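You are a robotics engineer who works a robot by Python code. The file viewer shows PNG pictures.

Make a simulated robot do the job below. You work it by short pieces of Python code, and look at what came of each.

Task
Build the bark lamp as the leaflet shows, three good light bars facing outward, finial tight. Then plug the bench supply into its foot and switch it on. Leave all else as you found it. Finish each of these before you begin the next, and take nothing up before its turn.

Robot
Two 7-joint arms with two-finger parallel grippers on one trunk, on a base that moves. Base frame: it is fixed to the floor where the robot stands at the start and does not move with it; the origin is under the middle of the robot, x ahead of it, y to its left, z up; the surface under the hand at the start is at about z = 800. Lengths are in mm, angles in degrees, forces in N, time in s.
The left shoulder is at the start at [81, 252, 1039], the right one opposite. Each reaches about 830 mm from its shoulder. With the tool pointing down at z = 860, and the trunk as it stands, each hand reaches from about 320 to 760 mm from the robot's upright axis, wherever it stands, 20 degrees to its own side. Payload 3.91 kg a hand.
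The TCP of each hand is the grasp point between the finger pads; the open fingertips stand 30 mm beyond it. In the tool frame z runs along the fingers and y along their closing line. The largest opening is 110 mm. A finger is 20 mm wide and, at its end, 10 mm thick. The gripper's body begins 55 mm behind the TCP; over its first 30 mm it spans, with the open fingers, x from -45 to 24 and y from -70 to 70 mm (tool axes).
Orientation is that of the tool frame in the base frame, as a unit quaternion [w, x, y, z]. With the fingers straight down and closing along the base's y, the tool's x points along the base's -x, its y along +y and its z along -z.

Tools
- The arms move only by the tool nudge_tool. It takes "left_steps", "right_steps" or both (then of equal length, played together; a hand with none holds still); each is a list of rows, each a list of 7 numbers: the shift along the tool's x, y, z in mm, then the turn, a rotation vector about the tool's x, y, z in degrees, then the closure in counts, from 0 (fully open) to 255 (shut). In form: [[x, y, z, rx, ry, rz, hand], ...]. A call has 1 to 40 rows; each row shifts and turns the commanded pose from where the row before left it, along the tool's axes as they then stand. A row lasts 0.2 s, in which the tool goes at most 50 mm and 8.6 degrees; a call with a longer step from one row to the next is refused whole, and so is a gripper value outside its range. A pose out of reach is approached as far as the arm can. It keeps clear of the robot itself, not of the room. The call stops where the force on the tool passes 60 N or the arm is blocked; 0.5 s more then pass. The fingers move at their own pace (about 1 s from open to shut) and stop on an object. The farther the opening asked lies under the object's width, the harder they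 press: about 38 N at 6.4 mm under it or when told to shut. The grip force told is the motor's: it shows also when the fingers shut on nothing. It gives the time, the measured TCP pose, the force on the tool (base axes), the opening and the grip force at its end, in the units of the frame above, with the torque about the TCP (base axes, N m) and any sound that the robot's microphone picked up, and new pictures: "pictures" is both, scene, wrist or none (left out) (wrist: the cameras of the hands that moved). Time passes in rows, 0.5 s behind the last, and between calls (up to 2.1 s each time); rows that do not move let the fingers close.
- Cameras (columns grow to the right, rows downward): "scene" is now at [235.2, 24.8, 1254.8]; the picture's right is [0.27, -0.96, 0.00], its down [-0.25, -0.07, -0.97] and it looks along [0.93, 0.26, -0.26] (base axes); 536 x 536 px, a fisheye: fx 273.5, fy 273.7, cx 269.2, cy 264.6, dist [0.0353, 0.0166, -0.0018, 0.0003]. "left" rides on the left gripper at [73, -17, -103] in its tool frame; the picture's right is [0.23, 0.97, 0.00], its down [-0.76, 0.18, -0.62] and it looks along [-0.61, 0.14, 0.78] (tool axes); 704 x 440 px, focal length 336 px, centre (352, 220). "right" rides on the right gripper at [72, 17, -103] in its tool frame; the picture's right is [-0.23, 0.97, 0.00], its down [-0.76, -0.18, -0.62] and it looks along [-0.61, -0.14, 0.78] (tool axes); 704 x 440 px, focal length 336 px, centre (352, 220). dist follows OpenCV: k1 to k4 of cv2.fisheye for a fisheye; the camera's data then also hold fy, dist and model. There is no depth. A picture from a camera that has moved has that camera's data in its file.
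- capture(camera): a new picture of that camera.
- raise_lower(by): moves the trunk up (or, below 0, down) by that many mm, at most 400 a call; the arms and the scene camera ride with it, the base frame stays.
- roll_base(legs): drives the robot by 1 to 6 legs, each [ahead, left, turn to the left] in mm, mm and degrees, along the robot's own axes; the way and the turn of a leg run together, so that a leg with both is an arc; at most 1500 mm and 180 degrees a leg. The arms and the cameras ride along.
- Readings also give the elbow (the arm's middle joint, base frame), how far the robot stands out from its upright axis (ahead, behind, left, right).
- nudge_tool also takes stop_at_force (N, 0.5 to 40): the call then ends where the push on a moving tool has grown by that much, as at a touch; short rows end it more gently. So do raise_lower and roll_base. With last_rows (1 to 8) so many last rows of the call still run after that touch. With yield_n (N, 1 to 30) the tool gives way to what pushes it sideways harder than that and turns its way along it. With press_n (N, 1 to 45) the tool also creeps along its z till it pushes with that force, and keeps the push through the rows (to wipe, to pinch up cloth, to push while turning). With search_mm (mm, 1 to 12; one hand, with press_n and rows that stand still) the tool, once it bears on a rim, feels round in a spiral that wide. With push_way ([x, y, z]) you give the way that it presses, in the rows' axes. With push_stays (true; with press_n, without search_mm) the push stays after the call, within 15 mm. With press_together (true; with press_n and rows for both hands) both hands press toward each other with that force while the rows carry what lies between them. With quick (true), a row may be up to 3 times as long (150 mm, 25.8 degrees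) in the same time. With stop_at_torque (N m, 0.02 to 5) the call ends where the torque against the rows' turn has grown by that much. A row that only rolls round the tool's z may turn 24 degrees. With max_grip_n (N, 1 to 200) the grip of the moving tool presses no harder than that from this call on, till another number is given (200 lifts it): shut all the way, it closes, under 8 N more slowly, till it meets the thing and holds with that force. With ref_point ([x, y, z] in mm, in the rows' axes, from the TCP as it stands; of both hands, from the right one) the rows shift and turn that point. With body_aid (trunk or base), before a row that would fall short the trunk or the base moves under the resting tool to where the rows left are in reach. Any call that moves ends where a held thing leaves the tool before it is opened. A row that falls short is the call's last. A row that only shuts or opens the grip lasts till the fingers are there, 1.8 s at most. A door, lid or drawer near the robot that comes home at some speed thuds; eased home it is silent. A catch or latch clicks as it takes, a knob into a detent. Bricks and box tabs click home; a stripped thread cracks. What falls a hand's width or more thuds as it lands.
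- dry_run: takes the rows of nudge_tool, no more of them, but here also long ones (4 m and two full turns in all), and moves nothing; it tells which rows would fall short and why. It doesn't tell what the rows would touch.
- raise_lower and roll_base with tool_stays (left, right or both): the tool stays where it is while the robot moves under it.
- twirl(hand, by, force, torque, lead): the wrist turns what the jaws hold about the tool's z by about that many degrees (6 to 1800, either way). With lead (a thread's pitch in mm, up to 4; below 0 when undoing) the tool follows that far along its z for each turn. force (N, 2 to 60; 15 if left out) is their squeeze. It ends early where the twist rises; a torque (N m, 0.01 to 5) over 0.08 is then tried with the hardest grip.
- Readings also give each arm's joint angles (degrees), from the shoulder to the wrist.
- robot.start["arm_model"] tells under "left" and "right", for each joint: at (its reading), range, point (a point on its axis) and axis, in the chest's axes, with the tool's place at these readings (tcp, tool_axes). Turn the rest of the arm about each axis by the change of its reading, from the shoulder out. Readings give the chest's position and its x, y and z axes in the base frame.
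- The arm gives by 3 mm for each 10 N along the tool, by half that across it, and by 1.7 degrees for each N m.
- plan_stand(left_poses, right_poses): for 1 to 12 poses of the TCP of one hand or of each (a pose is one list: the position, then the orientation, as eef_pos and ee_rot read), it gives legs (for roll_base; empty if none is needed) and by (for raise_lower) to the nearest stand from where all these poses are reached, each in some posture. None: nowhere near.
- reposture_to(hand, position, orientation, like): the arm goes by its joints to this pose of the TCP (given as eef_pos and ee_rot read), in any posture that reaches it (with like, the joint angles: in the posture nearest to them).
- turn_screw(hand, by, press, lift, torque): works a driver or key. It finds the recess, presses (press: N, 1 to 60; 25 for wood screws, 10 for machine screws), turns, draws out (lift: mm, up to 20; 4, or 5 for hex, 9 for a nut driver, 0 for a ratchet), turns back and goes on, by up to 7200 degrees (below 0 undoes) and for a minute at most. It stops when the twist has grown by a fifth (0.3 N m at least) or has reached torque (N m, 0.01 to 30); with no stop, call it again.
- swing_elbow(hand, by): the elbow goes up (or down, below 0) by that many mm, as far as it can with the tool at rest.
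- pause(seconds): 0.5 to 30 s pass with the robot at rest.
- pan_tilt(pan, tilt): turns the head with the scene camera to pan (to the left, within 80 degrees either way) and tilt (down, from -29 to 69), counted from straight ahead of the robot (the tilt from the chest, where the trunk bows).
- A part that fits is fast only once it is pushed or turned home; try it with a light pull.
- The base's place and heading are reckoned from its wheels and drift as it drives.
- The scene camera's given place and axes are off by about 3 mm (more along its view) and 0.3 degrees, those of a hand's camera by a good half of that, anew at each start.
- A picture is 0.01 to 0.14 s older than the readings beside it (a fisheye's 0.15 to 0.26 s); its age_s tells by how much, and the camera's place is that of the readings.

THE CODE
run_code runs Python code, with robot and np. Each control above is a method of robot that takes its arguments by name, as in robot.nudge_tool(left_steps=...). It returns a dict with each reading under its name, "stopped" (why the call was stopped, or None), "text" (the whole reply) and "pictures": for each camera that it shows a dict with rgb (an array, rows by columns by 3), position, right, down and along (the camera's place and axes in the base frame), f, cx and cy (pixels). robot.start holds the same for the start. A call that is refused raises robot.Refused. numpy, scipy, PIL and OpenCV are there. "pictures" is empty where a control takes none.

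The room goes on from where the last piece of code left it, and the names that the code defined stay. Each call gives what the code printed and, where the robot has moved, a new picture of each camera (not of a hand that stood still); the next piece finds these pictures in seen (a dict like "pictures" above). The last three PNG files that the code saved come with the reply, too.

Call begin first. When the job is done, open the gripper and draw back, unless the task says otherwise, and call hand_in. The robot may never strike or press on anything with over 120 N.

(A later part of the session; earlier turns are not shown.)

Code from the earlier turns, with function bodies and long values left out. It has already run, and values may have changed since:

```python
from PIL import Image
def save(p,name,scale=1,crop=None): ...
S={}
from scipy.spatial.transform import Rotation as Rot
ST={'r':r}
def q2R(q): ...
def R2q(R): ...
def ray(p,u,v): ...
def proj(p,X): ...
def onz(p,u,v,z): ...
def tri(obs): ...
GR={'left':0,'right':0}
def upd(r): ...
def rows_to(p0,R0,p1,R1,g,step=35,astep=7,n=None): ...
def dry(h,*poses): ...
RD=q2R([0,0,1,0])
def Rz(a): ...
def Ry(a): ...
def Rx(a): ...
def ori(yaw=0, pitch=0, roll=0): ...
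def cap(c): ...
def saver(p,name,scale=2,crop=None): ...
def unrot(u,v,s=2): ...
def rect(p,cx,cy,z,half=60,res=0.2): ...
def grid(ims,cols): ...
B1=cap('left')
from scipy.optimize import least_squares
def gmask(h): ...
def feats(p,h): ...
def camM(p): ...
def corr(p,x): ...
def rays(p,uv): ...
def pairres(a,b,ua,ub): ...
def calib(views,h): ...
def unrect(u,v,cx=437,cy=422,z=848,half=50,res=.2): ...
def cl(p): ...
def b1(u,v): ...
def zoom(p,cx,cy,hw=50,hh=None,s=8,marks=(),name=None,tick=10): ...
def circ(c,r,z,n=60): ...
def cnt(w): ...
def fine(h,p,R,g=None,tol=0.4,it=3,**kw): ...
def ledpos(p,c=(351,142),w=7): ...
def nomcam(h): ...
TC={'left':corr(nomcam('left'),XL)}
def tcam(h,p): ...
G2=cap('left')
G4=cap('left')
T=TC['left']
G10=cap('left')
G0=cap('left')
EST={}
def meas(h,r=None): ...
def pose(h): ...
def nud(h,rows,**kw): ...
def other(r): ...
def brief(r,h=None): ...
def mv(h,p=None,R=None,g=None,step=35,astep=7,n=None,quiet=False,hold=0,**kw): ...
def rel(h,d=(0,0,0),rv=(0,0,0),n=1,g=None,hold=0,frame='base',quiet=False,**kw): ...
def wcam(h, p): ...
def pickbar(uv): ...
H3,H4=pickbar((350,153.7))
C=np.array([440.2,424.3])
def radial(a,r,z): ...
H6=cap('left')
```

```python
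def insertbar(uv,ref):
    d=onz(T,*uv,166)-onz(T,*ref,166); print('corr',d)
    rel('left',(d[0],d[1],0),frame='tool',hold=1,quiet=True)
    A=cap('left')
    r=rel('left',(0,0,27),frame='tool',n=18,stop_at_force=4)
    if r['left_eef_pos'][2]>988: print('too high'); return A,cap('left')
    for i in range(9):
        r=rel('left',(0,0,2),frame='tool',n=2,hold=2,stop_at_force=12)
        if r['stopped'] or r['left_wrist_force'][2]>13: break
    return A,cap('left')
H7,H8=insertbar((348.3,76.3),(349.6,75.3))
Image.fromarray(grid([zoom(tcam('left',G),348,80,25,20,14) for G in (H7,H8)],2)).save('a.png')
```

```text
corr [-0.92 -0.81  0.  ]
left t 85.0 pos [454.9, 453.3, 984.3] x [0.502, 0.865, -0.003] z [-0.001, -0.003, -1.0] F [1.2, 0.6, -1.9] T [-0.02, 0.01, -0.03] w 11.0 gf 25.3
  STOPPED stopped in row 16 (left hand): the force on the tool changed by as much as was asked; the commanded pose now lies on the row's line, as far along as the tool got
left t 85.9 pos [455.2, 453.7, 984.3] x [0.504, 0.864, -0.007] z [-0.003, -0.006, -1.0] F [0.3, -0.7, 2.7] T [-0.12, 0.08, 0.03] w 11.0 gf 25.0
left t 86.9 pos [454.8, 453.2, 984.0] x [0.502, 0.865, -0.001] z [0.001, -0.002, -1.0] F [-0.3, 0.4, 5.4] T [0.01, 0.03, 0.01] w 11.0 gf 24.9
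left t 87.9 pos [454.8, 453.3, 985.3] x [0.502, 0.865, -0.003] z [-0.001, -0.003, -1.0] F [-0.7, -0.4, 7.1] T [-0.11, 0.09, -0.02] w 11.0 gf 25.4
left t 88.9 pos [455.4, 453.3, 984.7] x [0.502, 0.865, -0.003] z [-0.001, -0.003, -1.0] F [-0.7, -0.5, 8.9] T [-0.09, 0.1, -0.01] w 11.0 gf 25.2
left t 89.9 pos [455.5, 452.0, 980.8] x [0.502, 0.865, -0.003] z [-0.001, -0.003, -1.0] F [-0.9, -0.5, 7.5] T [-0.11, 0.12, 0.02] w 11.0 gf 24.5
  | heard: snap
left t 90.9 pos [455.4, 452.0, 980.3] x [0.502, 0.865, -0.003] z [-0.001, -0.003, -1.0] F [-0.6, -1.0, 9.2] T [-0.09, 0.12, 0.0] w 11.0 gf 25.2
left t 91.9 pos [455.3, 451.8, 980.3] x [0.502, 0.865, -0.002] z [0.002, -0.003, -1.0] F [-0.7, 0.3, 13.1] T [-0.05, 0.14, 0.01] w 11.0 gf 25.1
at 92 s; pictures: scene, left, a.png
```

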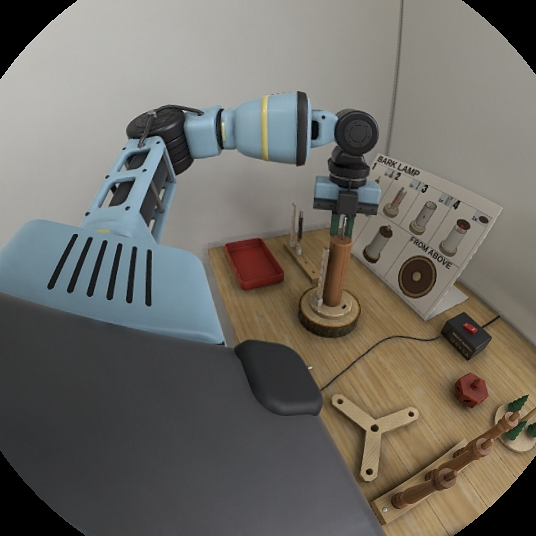

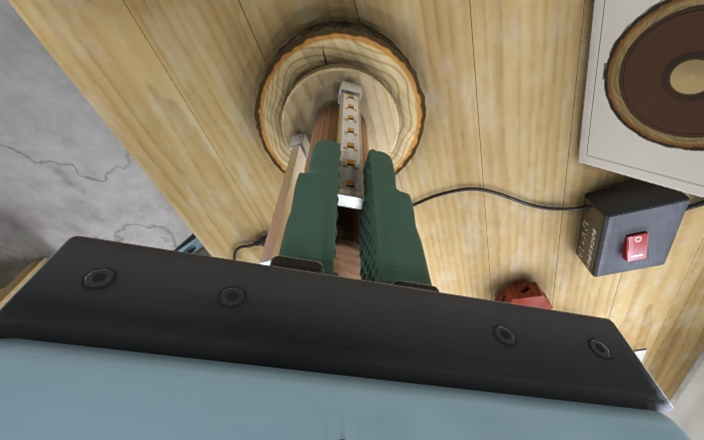

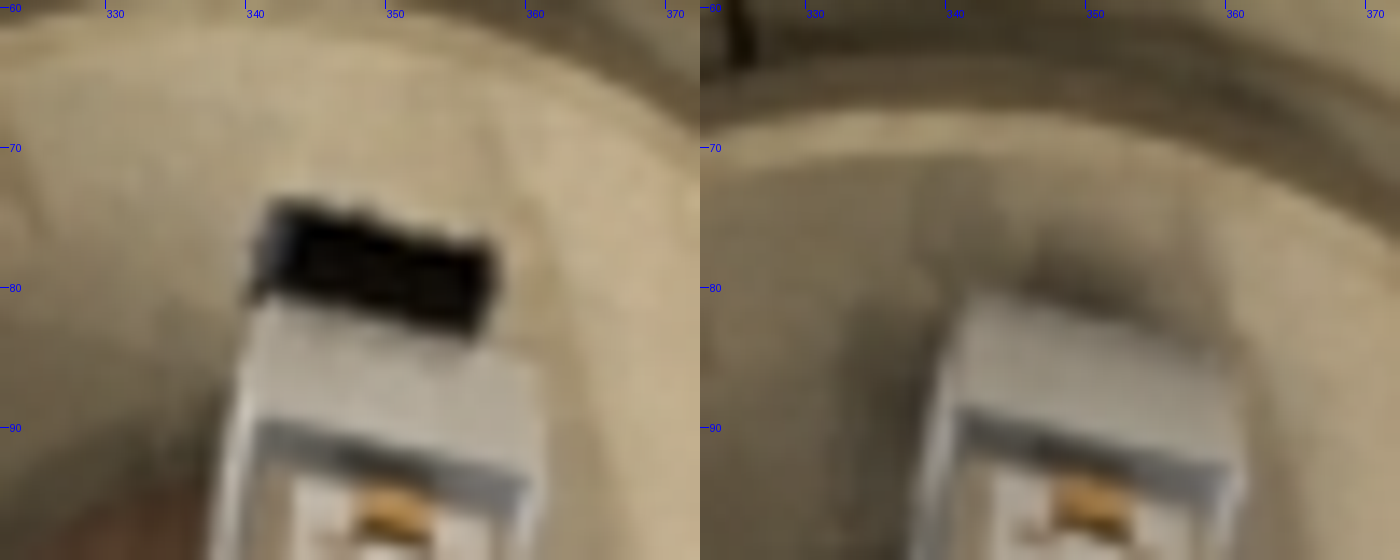

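```python
def releasebar():
    r=rel('left',(0,0,-1.5),frame='tool',hold=0,quiet=True)
    for i in range(6):
        r=rel('left',(0,0,-1.5),frame='tool',hold=2,quiet=True)
        print(r['left_eef_pos'][2],r['left_wrist_force'])
        if r['left_wrist_force'][2]<-1: break
    r=rel('left',g=cnt(26),hold=1,quiet=True)
    EST['left']=(meas('left')[0],EST['left'][1])
    r=rel('left',(4,0,-45),frame='tool',n=4)
    return cap('left')
H9=releasebar(); save(H9,'a.png',2)
print('wall',onz(cl(B1),540,140,800),onz(cl(B1),600,35,800),onz(cl(G2),640,125,800))
p,R=pose('left')
mv('left',[p[0]+5,p[1]+8,1065],R,cnt(36),quiet=True)
mv('left',[469,600,1050],RD,quiet=True)
print(ST['r']['stands out'])
```

```text
980.3 [-0.4, 0.2, 8.4]
980.3 [-1.1, -0.8, 6.5]
980.3 [-0.9, -1.4, 1.3]
980.3 [0.2, -0.2, 0.1]
980.7 [0.2, 0.9, -3.6]
left t 97.8 pos [457.3, 455.7, 1027.1] x [0.502, 0.865, -0.002] z [-0.002, -0.001, -1.0] F [-0.4, 0.1, 0.3] T [0.01, 0.0, -0.02] w 26.1 gf 0.1
wall [455.85 794.51 800.  ] [364.08 791.11 800.  ] [452.32 791.55 800.  ]
[543.0, 316.0, 657.0, 360.0]
at 103 s; pictures: scene, left, a.png
```

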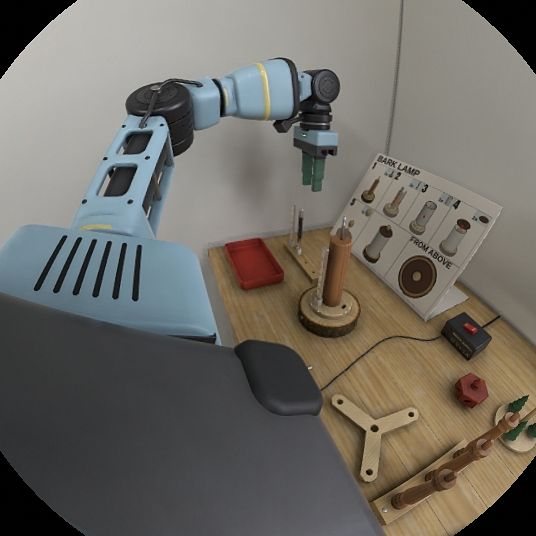

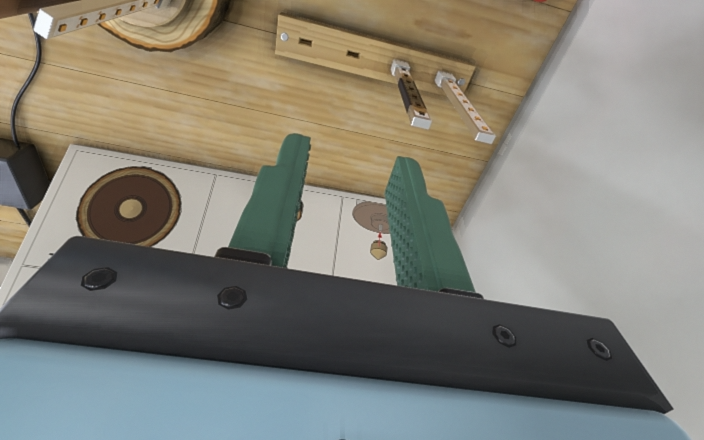

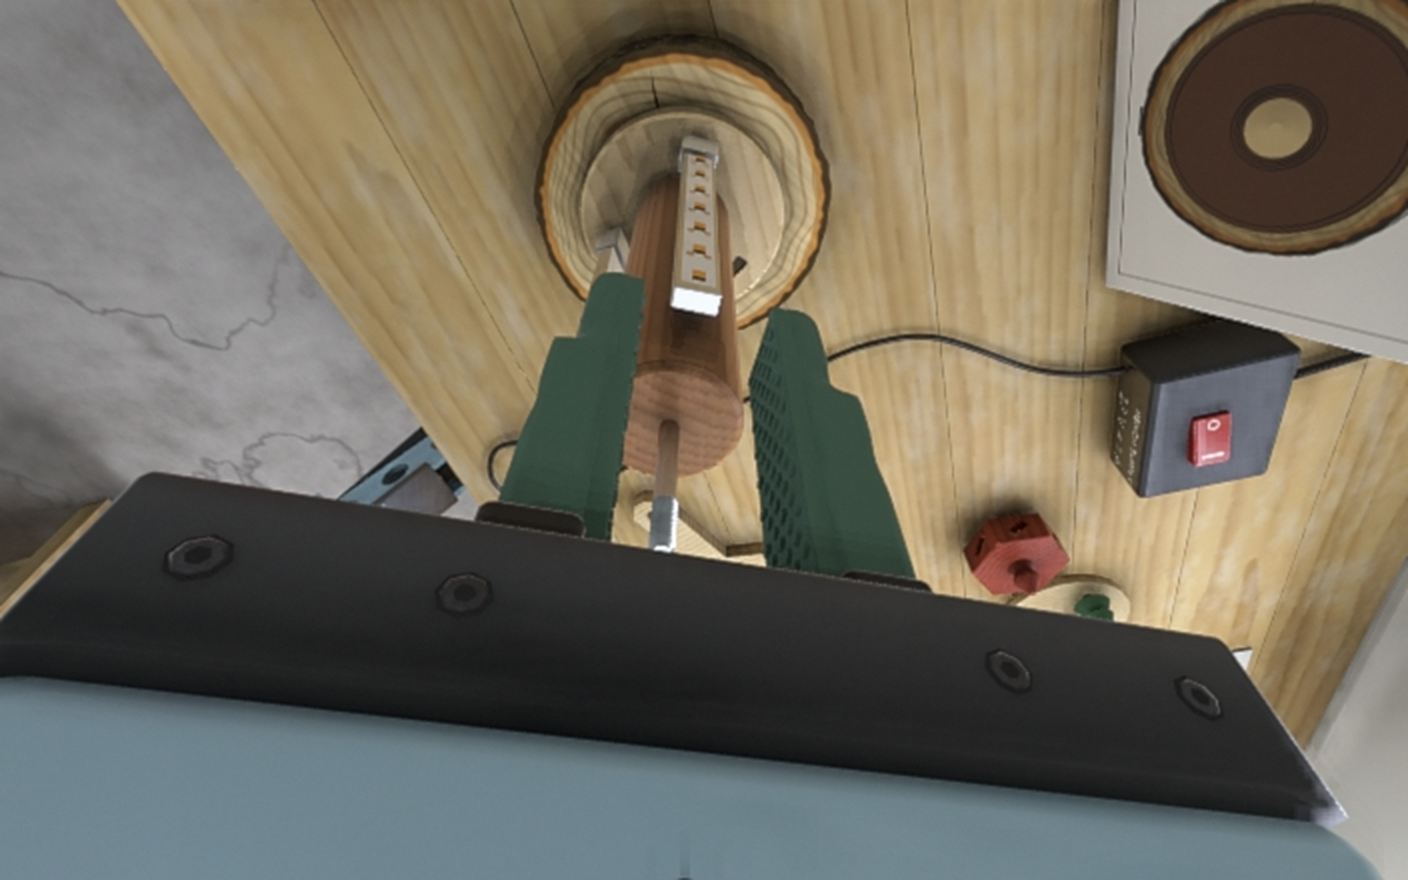

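```python
mv('left',[468,692.5,1010],RD,step=20,quiet=True)
mv('left',[468,692.5,985],RD,step=15,hold=2)
print(ST['r']['stands out'])
G0=cap('left')
_=zoom(tcam('left',G0),348,120,60,70,7,name='b.png')
```

```text
left t 105.4 pos [467.3, 693.9, 984.6] x [-1.0, -0.002, -0.004] z [0.004, 0.0, -1.0] F [0.0, 0.5, 0.1] T [-0.03, 0.01, 0.0] w 36.0 gf 0.0
[543.0, 316.0, 749.0, 360.0]
at 105 s; pictures: scene, left, b.png
```

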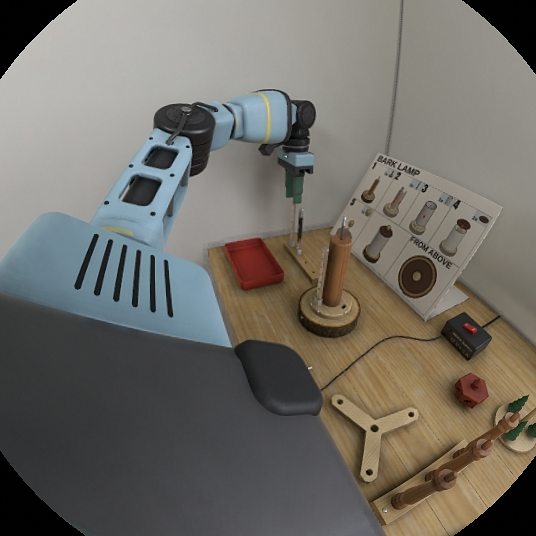

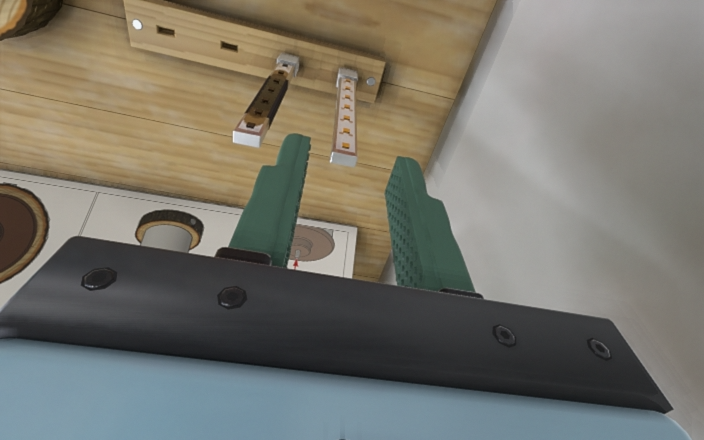

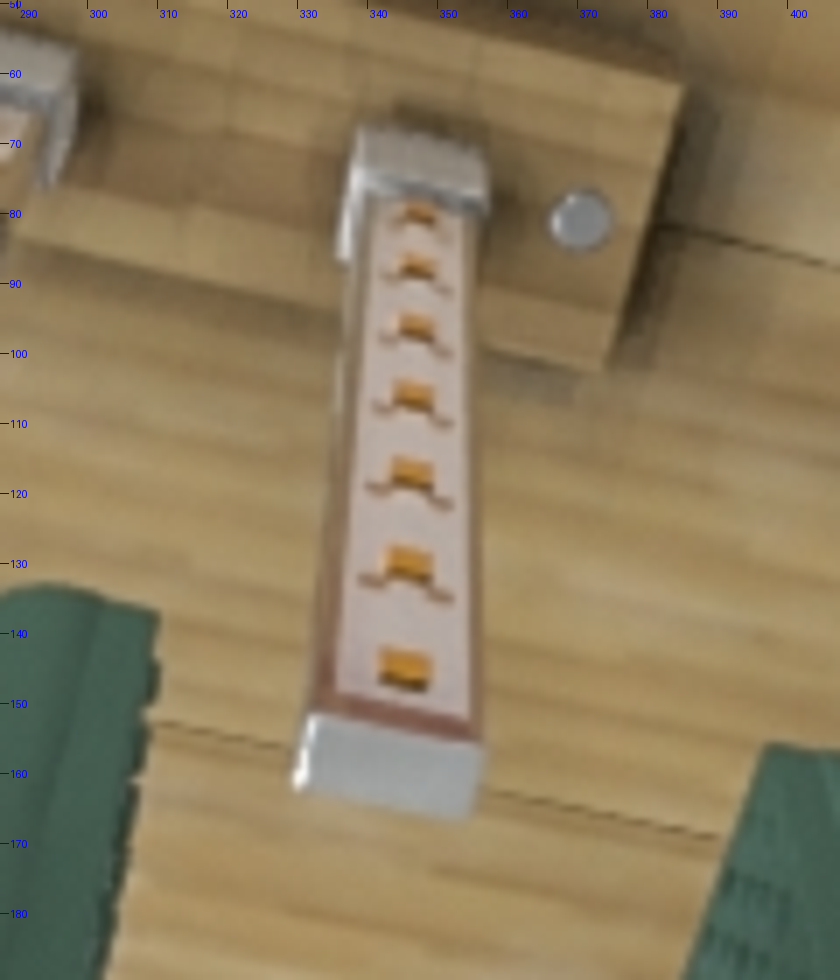

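```python
K3,K4=pickbar((343.2,158.8))
mv('left',[472,690,1115],RD,quiet=True,step=20)
mv('left',[505,560,1115],ori(20),quiet=True,step=25)
mv('left',[515,430,1060],ori(80),quiet=True,step=20)
mv('left',radial(-60,65,1040),ori(120),quiet=True,step=20)
mv('left',radial(-60,40,1012),ori(120),step=10,hold=1,quiet=True)
mv('left',radial(-60,34,1005),ori(120),step=5,hold=2)
K6=cap('left')
Image.fromarray(grid([zoom(tcam('left',G),348,80,25,20,14) for G in (K4,K6)],2)).save('a.png')
```

```text
top in tool [-2.91 -2.31 40.88]
left t 107.2 pos [467.4, 691.3, 952.1] x [-1.0, -0.0, 0.002] z [-0.002, 0.002, -1.0] F [0.0, -0.5, 0.5] T [-0.01, 0.0, -0.01] w 36.0 gf 0.0
left t 108.9 pos [467.3, 691.3, 952.0] x [-1.0, -0.0, 0.002] z [-0.002, 0.002, -1.0] F [-0.6, 0.1, -0.1] T [-0.02, -0.02, 0.03] w 11.2 gf 26.3
left t 110.8 pos [467.9, 689.5, 976.5] x [-1.0, -0.0, 0.004] z [-0.004, 0.002, -1.0] F [0.0, 0.1, -1.1] T [-0.03, 0.01, -0.01] w 11.2 gf 26.4
left t 120.6 pos [456.8, 394.2, 1006.0] x [0.502, -0.865, -0.001] z [0.005, 0.004, -1.0] F [-1.1, 0.7, -0.7] T [-0.01, 0.03, -0.01] w 11.1 gf 26.8
at 121 s; pictures: scene, left, a.png
```

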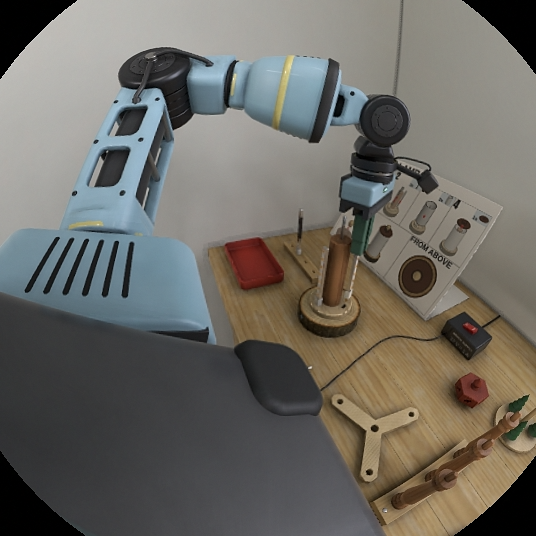

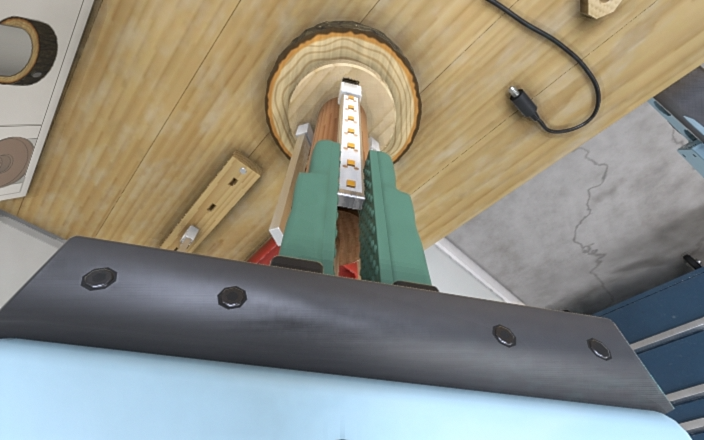

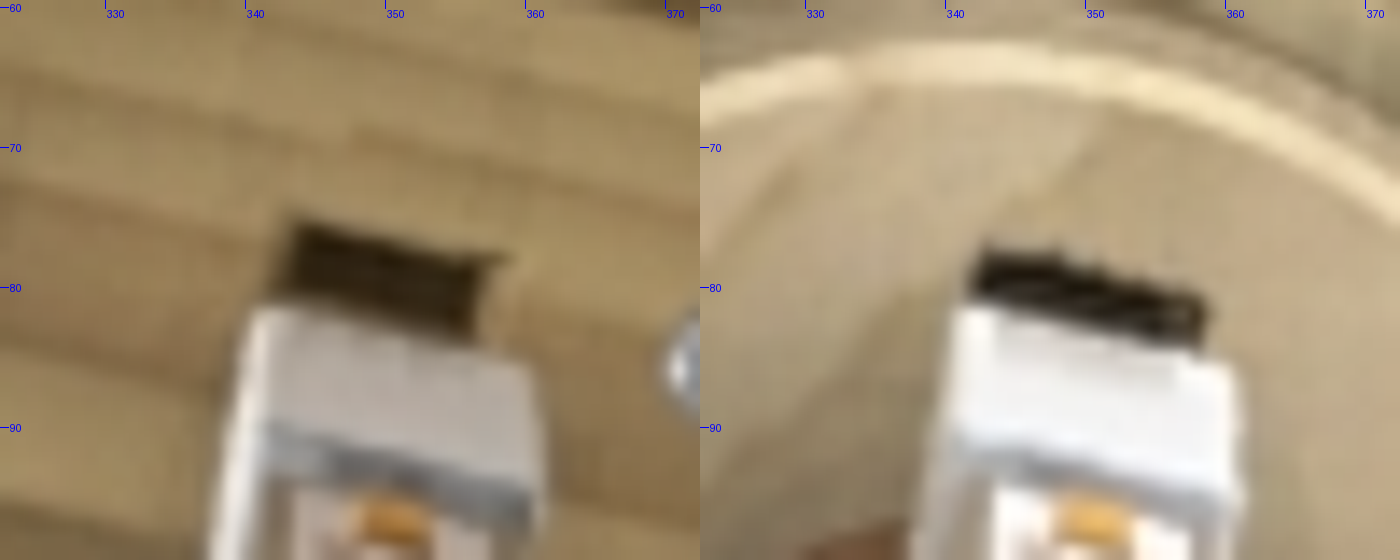

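```python
K7,K8=insertbar((350.8,78.4),(349.9,76.1))
Image.fromarray(grid([zoom(tcam('left',G),348,80,25,20,14) for G in (K7,K8)],2)).save('a.png')
```

```text
corr [-1.48  1.03  0.  ]
left t 124.8 pos [455.9, 395.0, 984.7] x [0.502, -0.865, -0.001] z [0.005, 0.004, -1.0] F [0.2, 0.1, -1.9] T [0.0, 0.01, 0.01] w 11.1 gf 27.1
  STOPPED stopped in row 16 (left hand): the force on the tool changed by as much as was asked; the commanded pose now lies on the row's line, as far along as the tool got
left t 125.8 pos [455.9, 394.8, 984.7] x [0.5, -0.866, -0.001] z [0.005, 0.004, -1.0] F [-1.0, -0.4, 1.9] T [0.01, -0.01, 0.0] w 11.1 gf 26.3
left t 126.8 pos [455.4, 395.3, 984.2] x [0.5, -0.866, -0.003] z [0.003, 0.005, -1.0] F [0.1, 0.6, 6.1] T [0.2, 0.02, 0.04] w 11.1 gf 26.2
left t 127.8 pos [456.1, 394.9, 983.5] x [0.5, -0.866, -0.003] z [0.003, 0.005, -1.0] F [-0.5, 1.0, 7.8] T [0.15, 0.08, -0.01] w 11.1 gf 26.7
left t 128.8 pos [456.6, 394.5, 984.2] x [0.5, -0.866, -0.003] z [0.003, 0.005, -1.0] F [0.0, 1.7, 11.0] T [0.12, 0.08, 0.03] w 11.1 gf 26.6
left t 129.8 pos [456.1, 395.8, 979.2] x [0.5, -0.866, -0.0] z [0.004, 0.002, -1.0] F [-0.4, 0.5, 7.9] T [0.18, 0.05, 0.0] w 11.1 gf 26.2
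  | heard: snap
left t 130.8 pos [456.0, 395.7, 978.8] x [0.5, -0.866, -0.0] z [0.004, 0.002, -1.0] F [-0.5, 0.5, 12.7] T [0.12, 0.07, 0.0] w 11.1 gf 26.0
left t 131.8 pos [456.0, 395.5, 978.8] x [0.5, -0.866, -0.001] z [0.005, 0.004, -1.0] F [0.0, 1.5, 16.7] T [0.18, 0.11, -0.02] w 11.1 gf 26.3
at 132 s; pictures: scene, left, a.png
```

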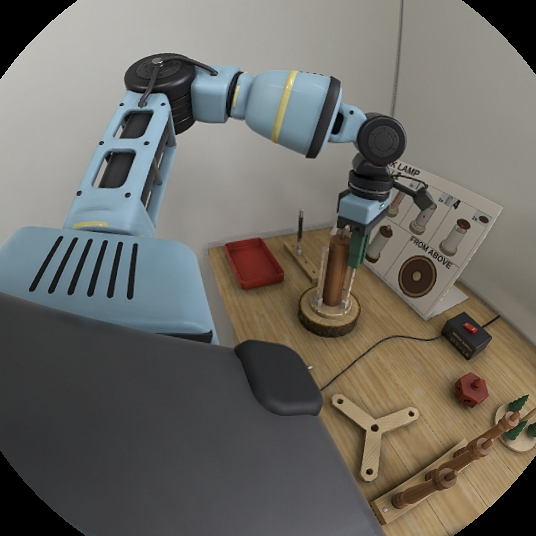

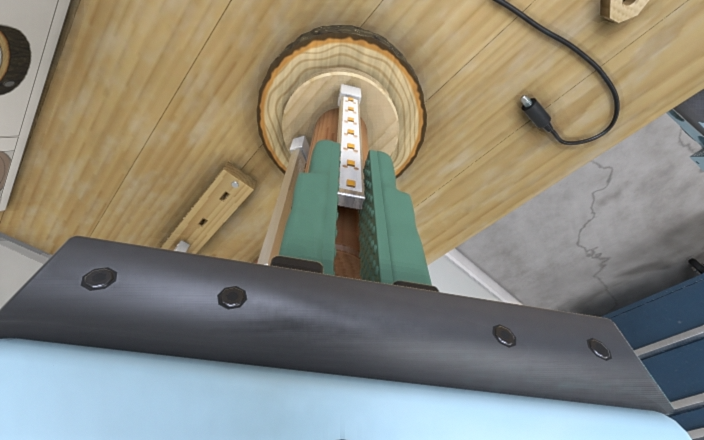

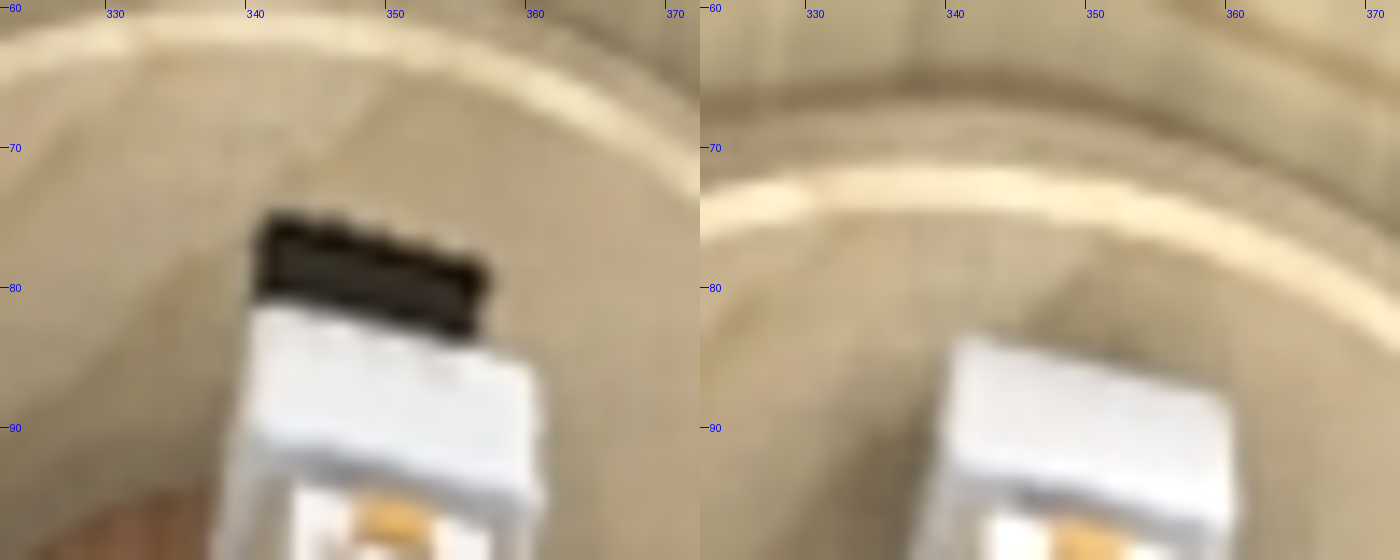

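```python
K9=releasebar()
p,R=pose('left')
mv('left',[p[0]+4,p[1]-6,1085],R,quiet=True)
mv('left',[400,424,1100],RD,0,hold=1)
K10=cap('left'); save(K10,'a.png',2)
dry('right',([480,-100,1130],RD),([440,-280,1130],RD),([480,-480,1150],RD))
```

```text
978.8 [-0.3, 0.7, 9.5]
978.8 [1.0, -0.1, 7.1]
979.5 [1.2, -0.7, 4.1]
979.5 [0.7, 0.2, 0.3]
979.5 [0.8, 0.1, -2.5]
left t 137.9 pos [457.9, 391.8, 1026.5] x [0.498, -0.867, 0.004] z [0.002, -0.004, -1.0] F [0.4, -0.2, -1.2] T [-0.02, 0.03, 0.0] w 26.0 gf 0.1
left t 142.6 pos [400.5, 424.5, 1100.4] x [-1.0, -0.002, 0.002] z [-0.002, -0.004, -1.0] F [-0.2, 0.1, 0.2] T [0.0, -0.03, -0.02] w 109.8 gf 0.1
right hand would fall short: row 5, 6 (row 5: joint 1, 6 at its end (1 is at the shoulder); short by 52.0 mm and 0.0 degrees; another posture of the arm reaches the last pose; with body_aid the robot looks for a place from which the rows are in reach)
at 143 s; pictures: scene, left, a.png
```

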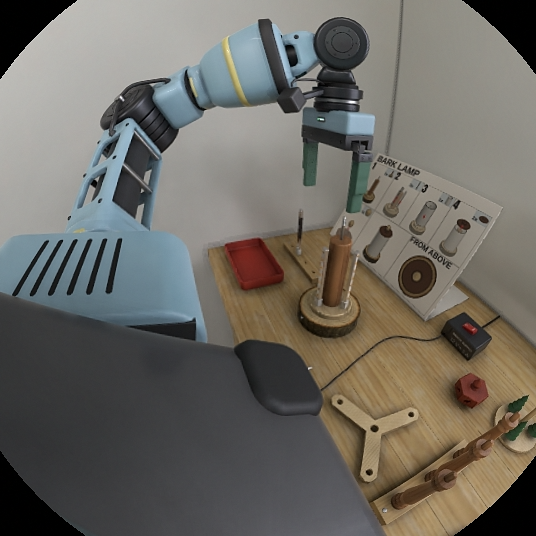

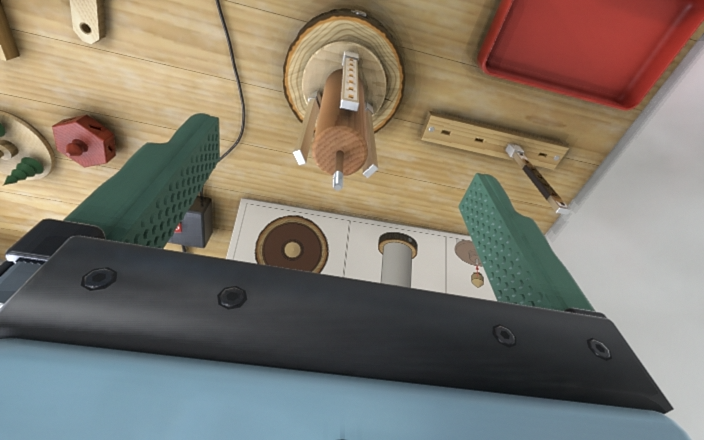

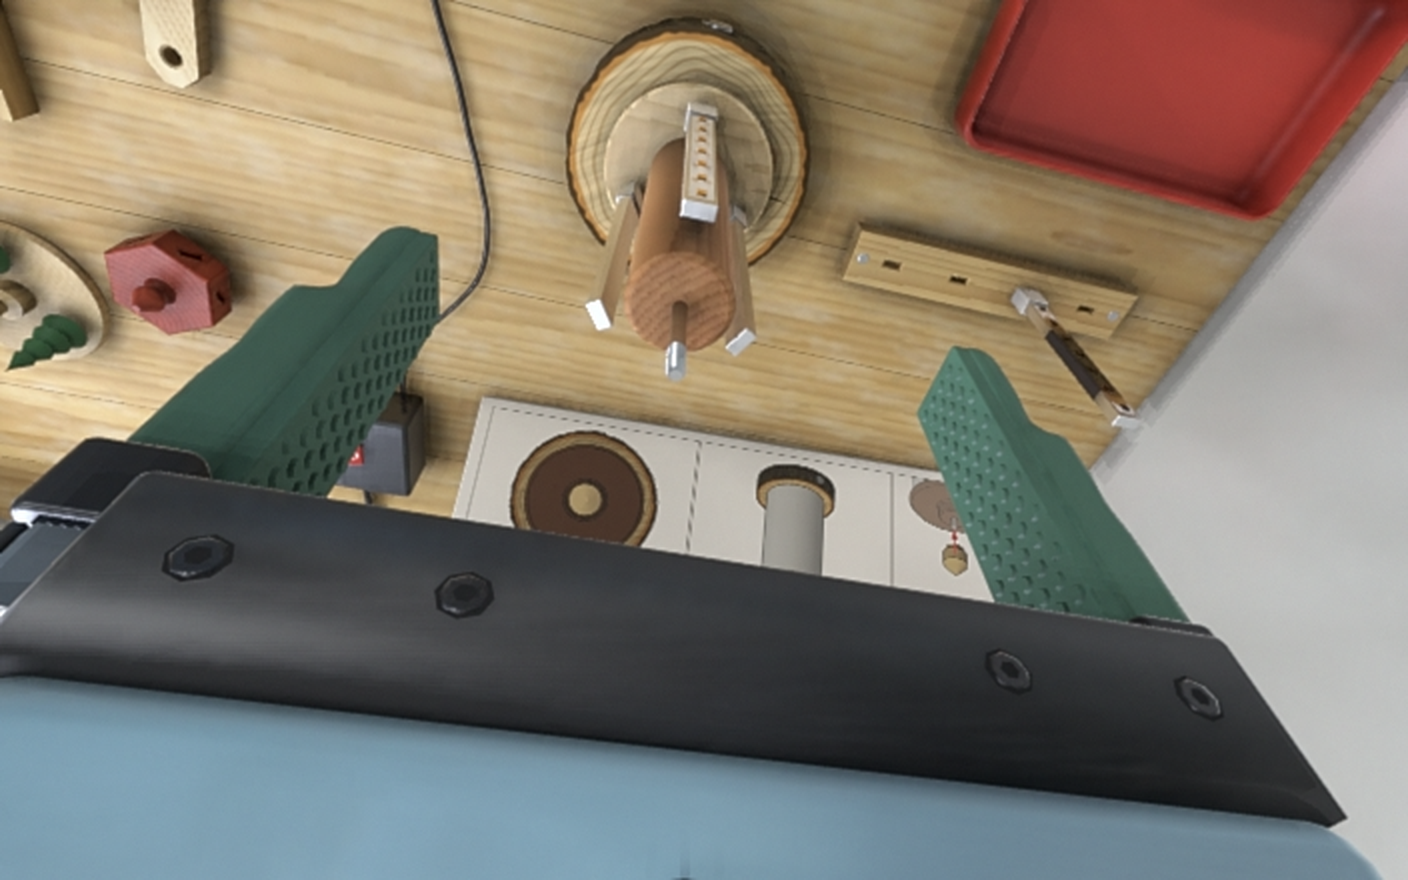

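```python
r=other(robot.raise_lower(by=130)); print(r['text'])
for i,(pan,tilt) in enumerate([(-35,35),(-80,45),(80,55)]):
    r=upd(robot.pan_tilt(pan=pan,tilt=tilt))
    S[10+i]=r['pictures']['scene']
    save(S[10+i],f's{i}.png',2)
```

```text
t: 144.7
left_eef_pos: [401.2, 424.0, 1228.7]
left_ee_rot: [0.0, -0.002, 1.0, 0.003]
left_wrist_force: [-0.6, 0.1, 0.0]
left_torque: [0.03, -0.02, 0.0]
left_width: 109.8
left_gripper_force: 0.0
left_joint angles: [14.2, 123.8, 27.6, 99.4, 125.7, -98.3, 23.4]
left_elbow: [112.8, 519.9, 1359.6]
right_eef_pos: [497.7, -22.5, 1211.7]
right_ee_rot: [-0.001, 0.0, 1.0, 0.0]
right_wrist_force: [0.5, -0.1, 0.4]
right_torque: [0.02, -0.01, -0.02]
right_width: 110.0
right_gripper_force: 0.1
right_joint angles: [129.2, 8.3, -70.3, 73.0, -80.5, 115.1, -110.5]
right_elbow: [372.9, -271.8, 1267.0]
trunk travel left (down, up): [-429.0, 85.0]
robot x, y, heading: [-1.0, 1.6, 0.2]
stands out: [546.0, 280.0, 599.0, 347.0]
chest position: [36.6, 0.9, 1175.6]
chest axes: [[0.9164, -0.0001, -0.4002], [0.0, 1.0, -0.0001], [0.4002, 0.0001, 0.9164]]
head pan, tilt: [70.1, 35.0]
at 151 s; pictures: scene, right, left, s0.png, s1.png, s2.png
```

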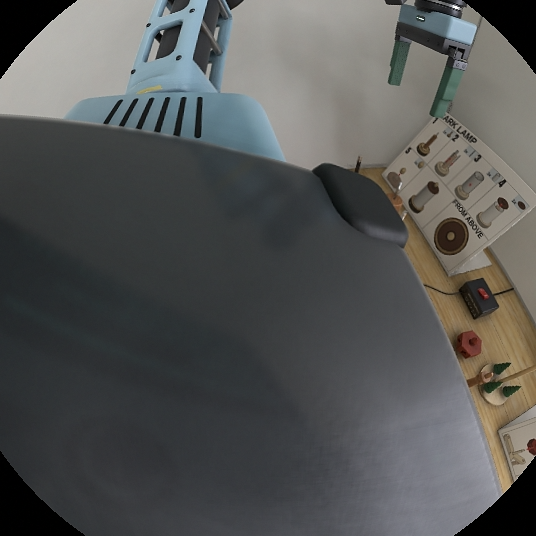

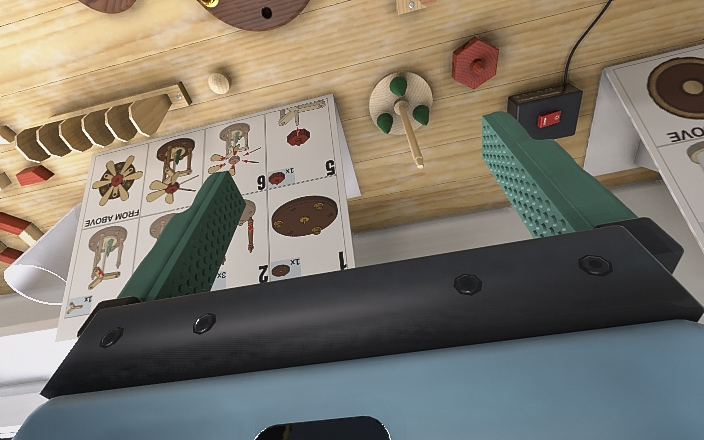

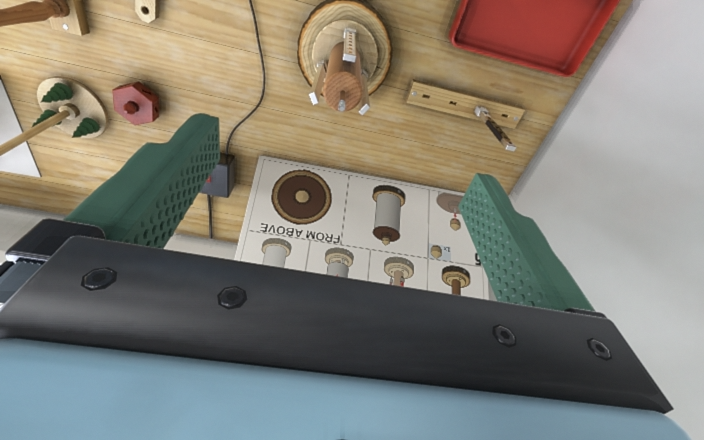

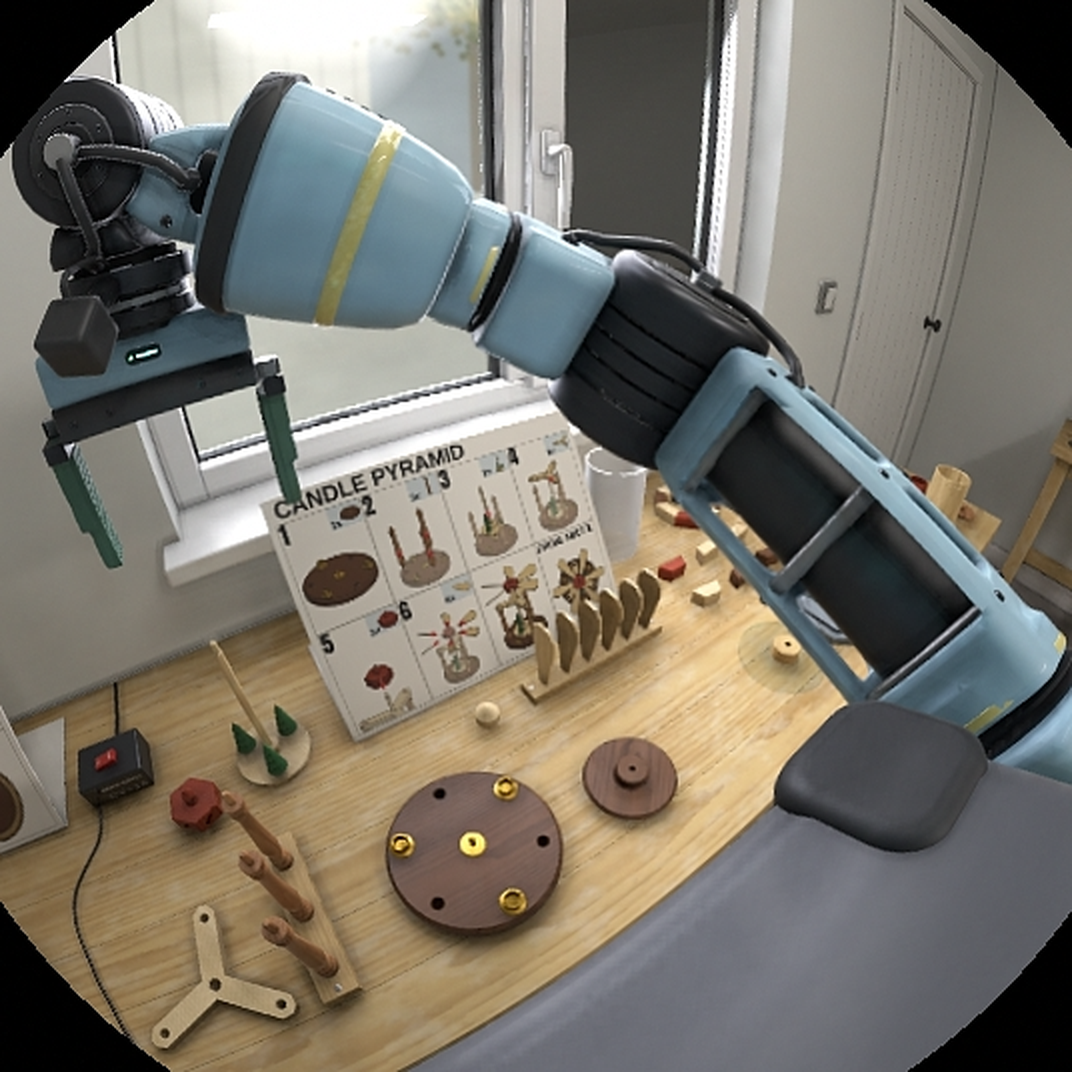

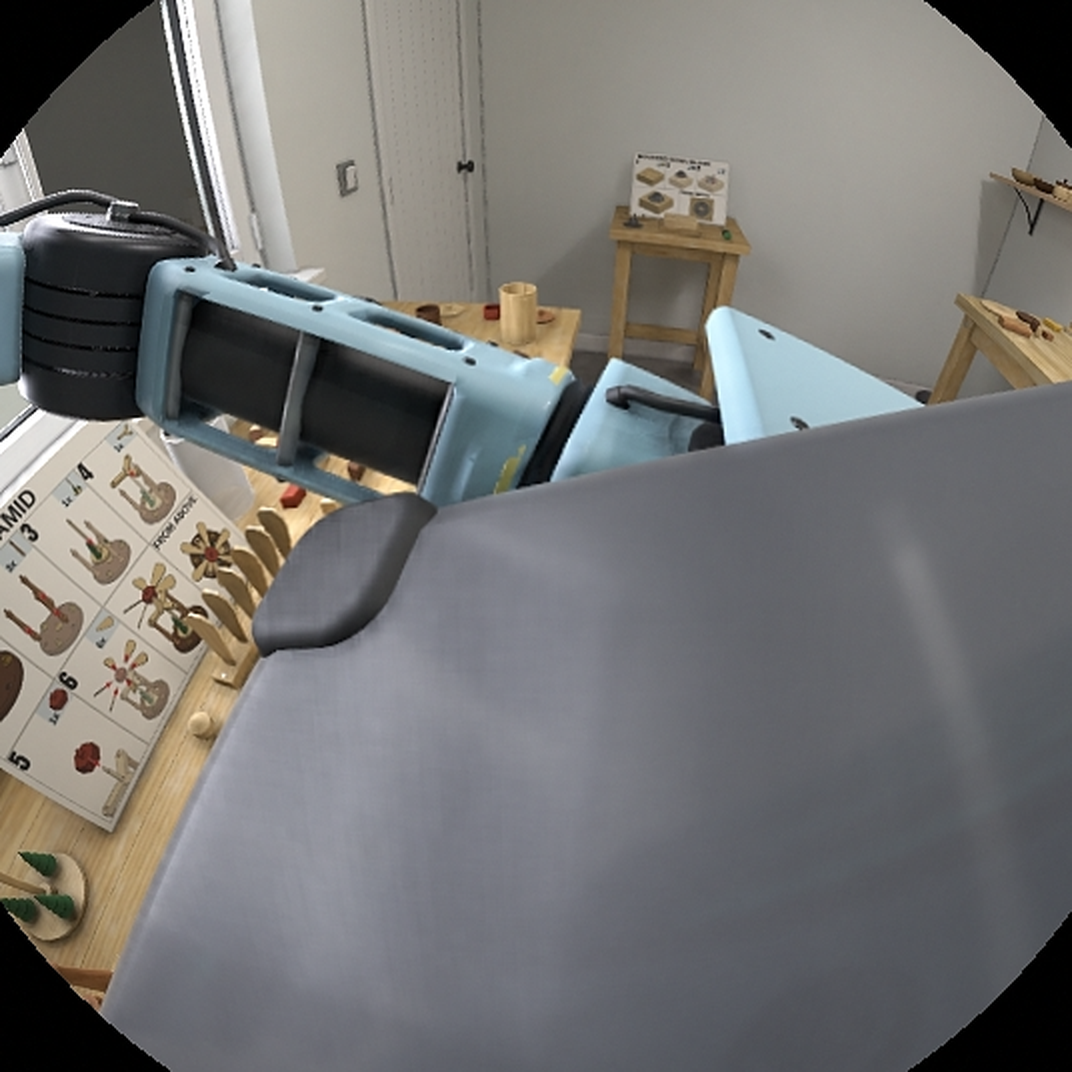

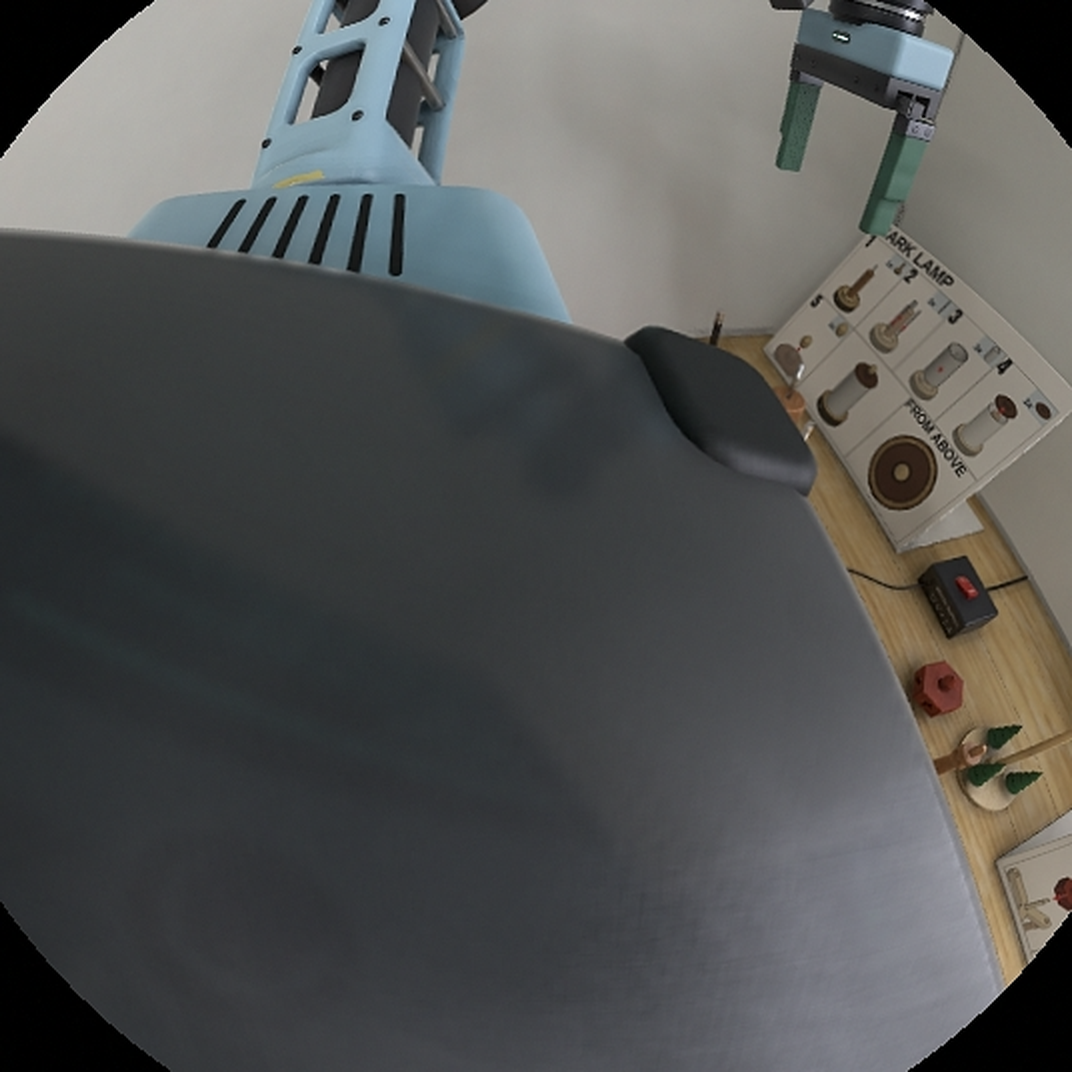

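```python
AM=robot.start['arm_model']
def fk(h,q,chest=None):
    m=AM[h]; R=np.eye(3); t=np.zeros(3); pts=[]
    for i in range(7):
        a=np.array(m['axis'][i]);a=a/np.linalg.norm(a); pt=np.array(m['point'][i])
        pts.append(R@pt+t)
        Ri=Rot.from_rotvec(a*np.radians(q[i]-m['at'][i])).as_matrix()
        t=t+R@(pt-Ri@pt); R=R@Ri
    p=R@np.array(m['tcp'])+t; Rt=R@np.array(m['tool_axes']).T
    if chest is None: chest=(np.array(ST['r']['chest position']),np.array(ST['r']['chest axes']).T)
    c,A=chest
    return c+A@p,A@Rt,np.array([c+A@x for x in pts])
def ik(h,p,R,q0,chest=None,w=0.02):
    rng=np.array(AM[h]['range'])
    def f(q):
        pp,RR,_=fk(h,q,chest)
        return np.r_[pp-p,np.degrees(Rot.from_matrix(RR@R.T).as_rotvec())*3,w*(q-q0)]
    s=least_squares(f,np.clip(q0,rng[:,0]+2.1,rng[:,1]-2.1),bounds=(rng[:,0]+2,rng[:,1]-2))
    return s.x,np.linalg.norm(s.fun[:6])
ql=np.array(ST['r']['left_joint angles'])
print(fk('left',ql)[:2]);print(fk('right',ql))
```

```text
(array([ 399.57,  424.55, 1230.12]), array([[-1., -0., -0.],
       [-0.,  1.,  0.],
       [ 0.,  0., -1.]]))
(array([ 399.54, -423.23, 1230.13]), array([[-1.,  0., -0.],
       [ 0.,  1., -0.],
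       [ 0., -0., -1.]]), array([[  54.53, -181.3 , 1167.6 ],
       [  54.53, -251.3 , 1167.6 ],
       [  63.74, -334.1 , 1222.65],
       [ 113.22, -519.4 , 1358.23],
       [ 209.87, -504.42, 1389.88],
       [ 399.88, -423.01, 1420.09],
       [ 399.78, -423.04, 1365.15]]))
at 151 s; pictures: none, as the robot has not moved
```

```python
r=upd(robot.pan_tilt(pan=-25,tilt=35))
q,e=ik('right',np.array([420,-330,1250.]),RD,ql);print(q,e)
try:
    r=other(robot.reposture_to(hand='right',position=[420,-330,1250],orientation=[0,0,1,0],like=[float(x) for x in q])); print(r['text'])
except robot.Refused as ex: print('refused',ex)
```

```text
[  7.68 136.17  35.02  98.77 135.28 -92.87  31.03] 0.0021663855740092033
refused it found no way there; nothing moved
at 154 s; pictures: scene
```

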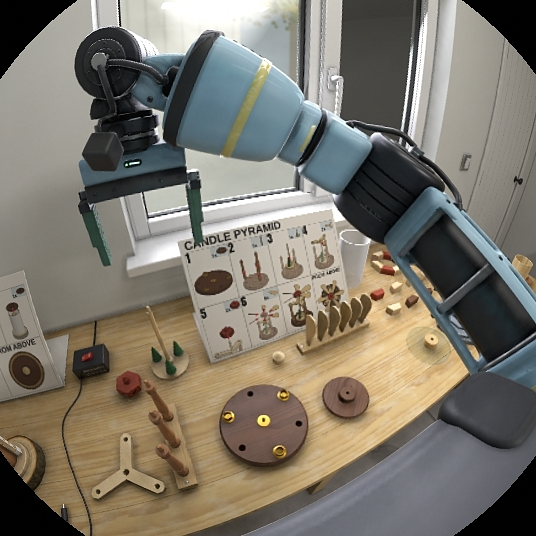

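```python
qr=np.array(ST['r']['right_joint angles'])
tgt=np.array([430,-380,1230.])
ok=False
for like in ([8,130,35,99,-45,93,-149],[60,80,-20,90,-60,100,-130],None):
    try:
        kw={} if like is None else dict(like=[float(x) for x in ik('right',tgt,RD,np.array(like,float))[0]])
        print(kw)
        r=other(robot.reposture_to(hand='right',position=tgt.tolist(),orientation=[0,0,1,0],**kw)); print(r['text']); break
    except robot.Refused as ex: print('refused',ex)
```

```text
{'like': [6.376899444883029, 130.50974684339218, 32.96265921712281, 96.73248861370266, -50.56488660273089, 94.20823822143942, -153.8057886165558]}
t: 159.8
left_eef_pos: [400.7, 424.1, 1230.0]
left_ee_rot: [-0.001, -0.001, 1.0, 0.001]
left_wrist_force: [-0.2, -0.5, 0.1]
left_torque: [-0.01, -0.01, -0.01]
left_width: 109.8
left_gripper_force: 0.0
left_joint angles: [14.3, 124.2, 27.2, 99.2, 126.2, -98.1, 23.2]
left_elbow: [111.6, 520.1, 1359.9]
right_eef_pos: [429.8, -379.4, 1230.6]
right_ee_rot: [-0.001, 0.0, 1.0, 0.0]
right_wrist_force: [-0.6, 0.2, 1.1]
right_torque: [-0.05, -0.03, -0.02]
right_width: 110.0
right_gripper_force: 0.1
right_joint angles: [6.7, 130.9, 32.3, 97.1, -50.3, 93.8, -153.8]
right_elbow: [144.2, -492.8, 1382.6]
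trunk travel left (down, up): [-429.0, 85.0]
robot x, y, heading: [-1.1, 1.6, 0.2]
stands out: [480.0, 280.0, 598.0, 573.0]
chest position: [37.5, -0.3, 1176.8]
chest axes: [[0.9169, 0.0, -0.3991], [0.0, 1.0, 0.0], [0.3991, 0.0, 0.9169]]
head pan, tilt: [-25.0, 34.9]
at 160 s; pictures: scene, right
```

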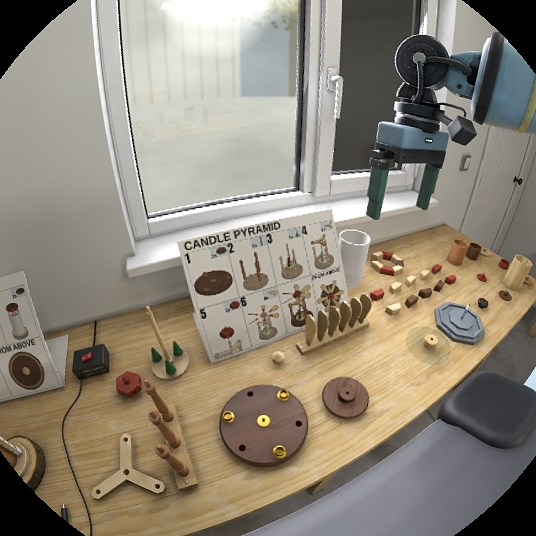

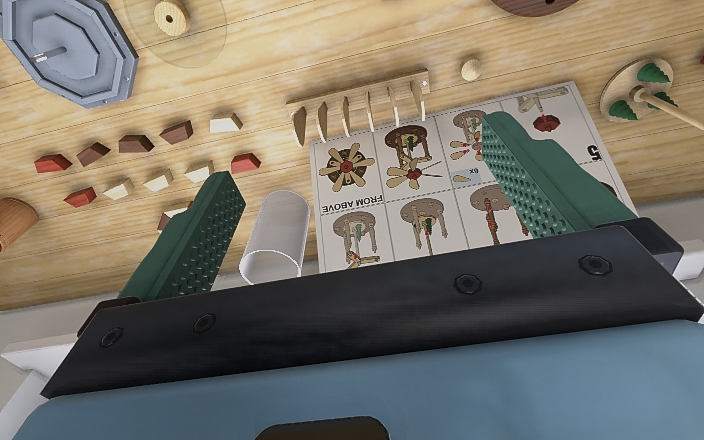

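```python
RV={}
RV[0]=cap('right')
plan=[([520,-560,1200],ori(0,12)),([540,-470,1200],ori(-35,12)),([430,-400,1120],ori(-90)),([400,-300,1080],ori(-150)),([420,-270,1060],ori(-60)),([370,-290,1040],ori(0))]
dry('right',*plan)
```

```text
right hand would fall short: row 3 (row 3: joint 7 at its end (1 is at the shoulder); short by 31.0 mm and 2.0 degrees; another posture of the arm reaches the last pose; with body_aid the robot looks for a place from which the rows are in reach)
at 160 s; pictures: scene
```

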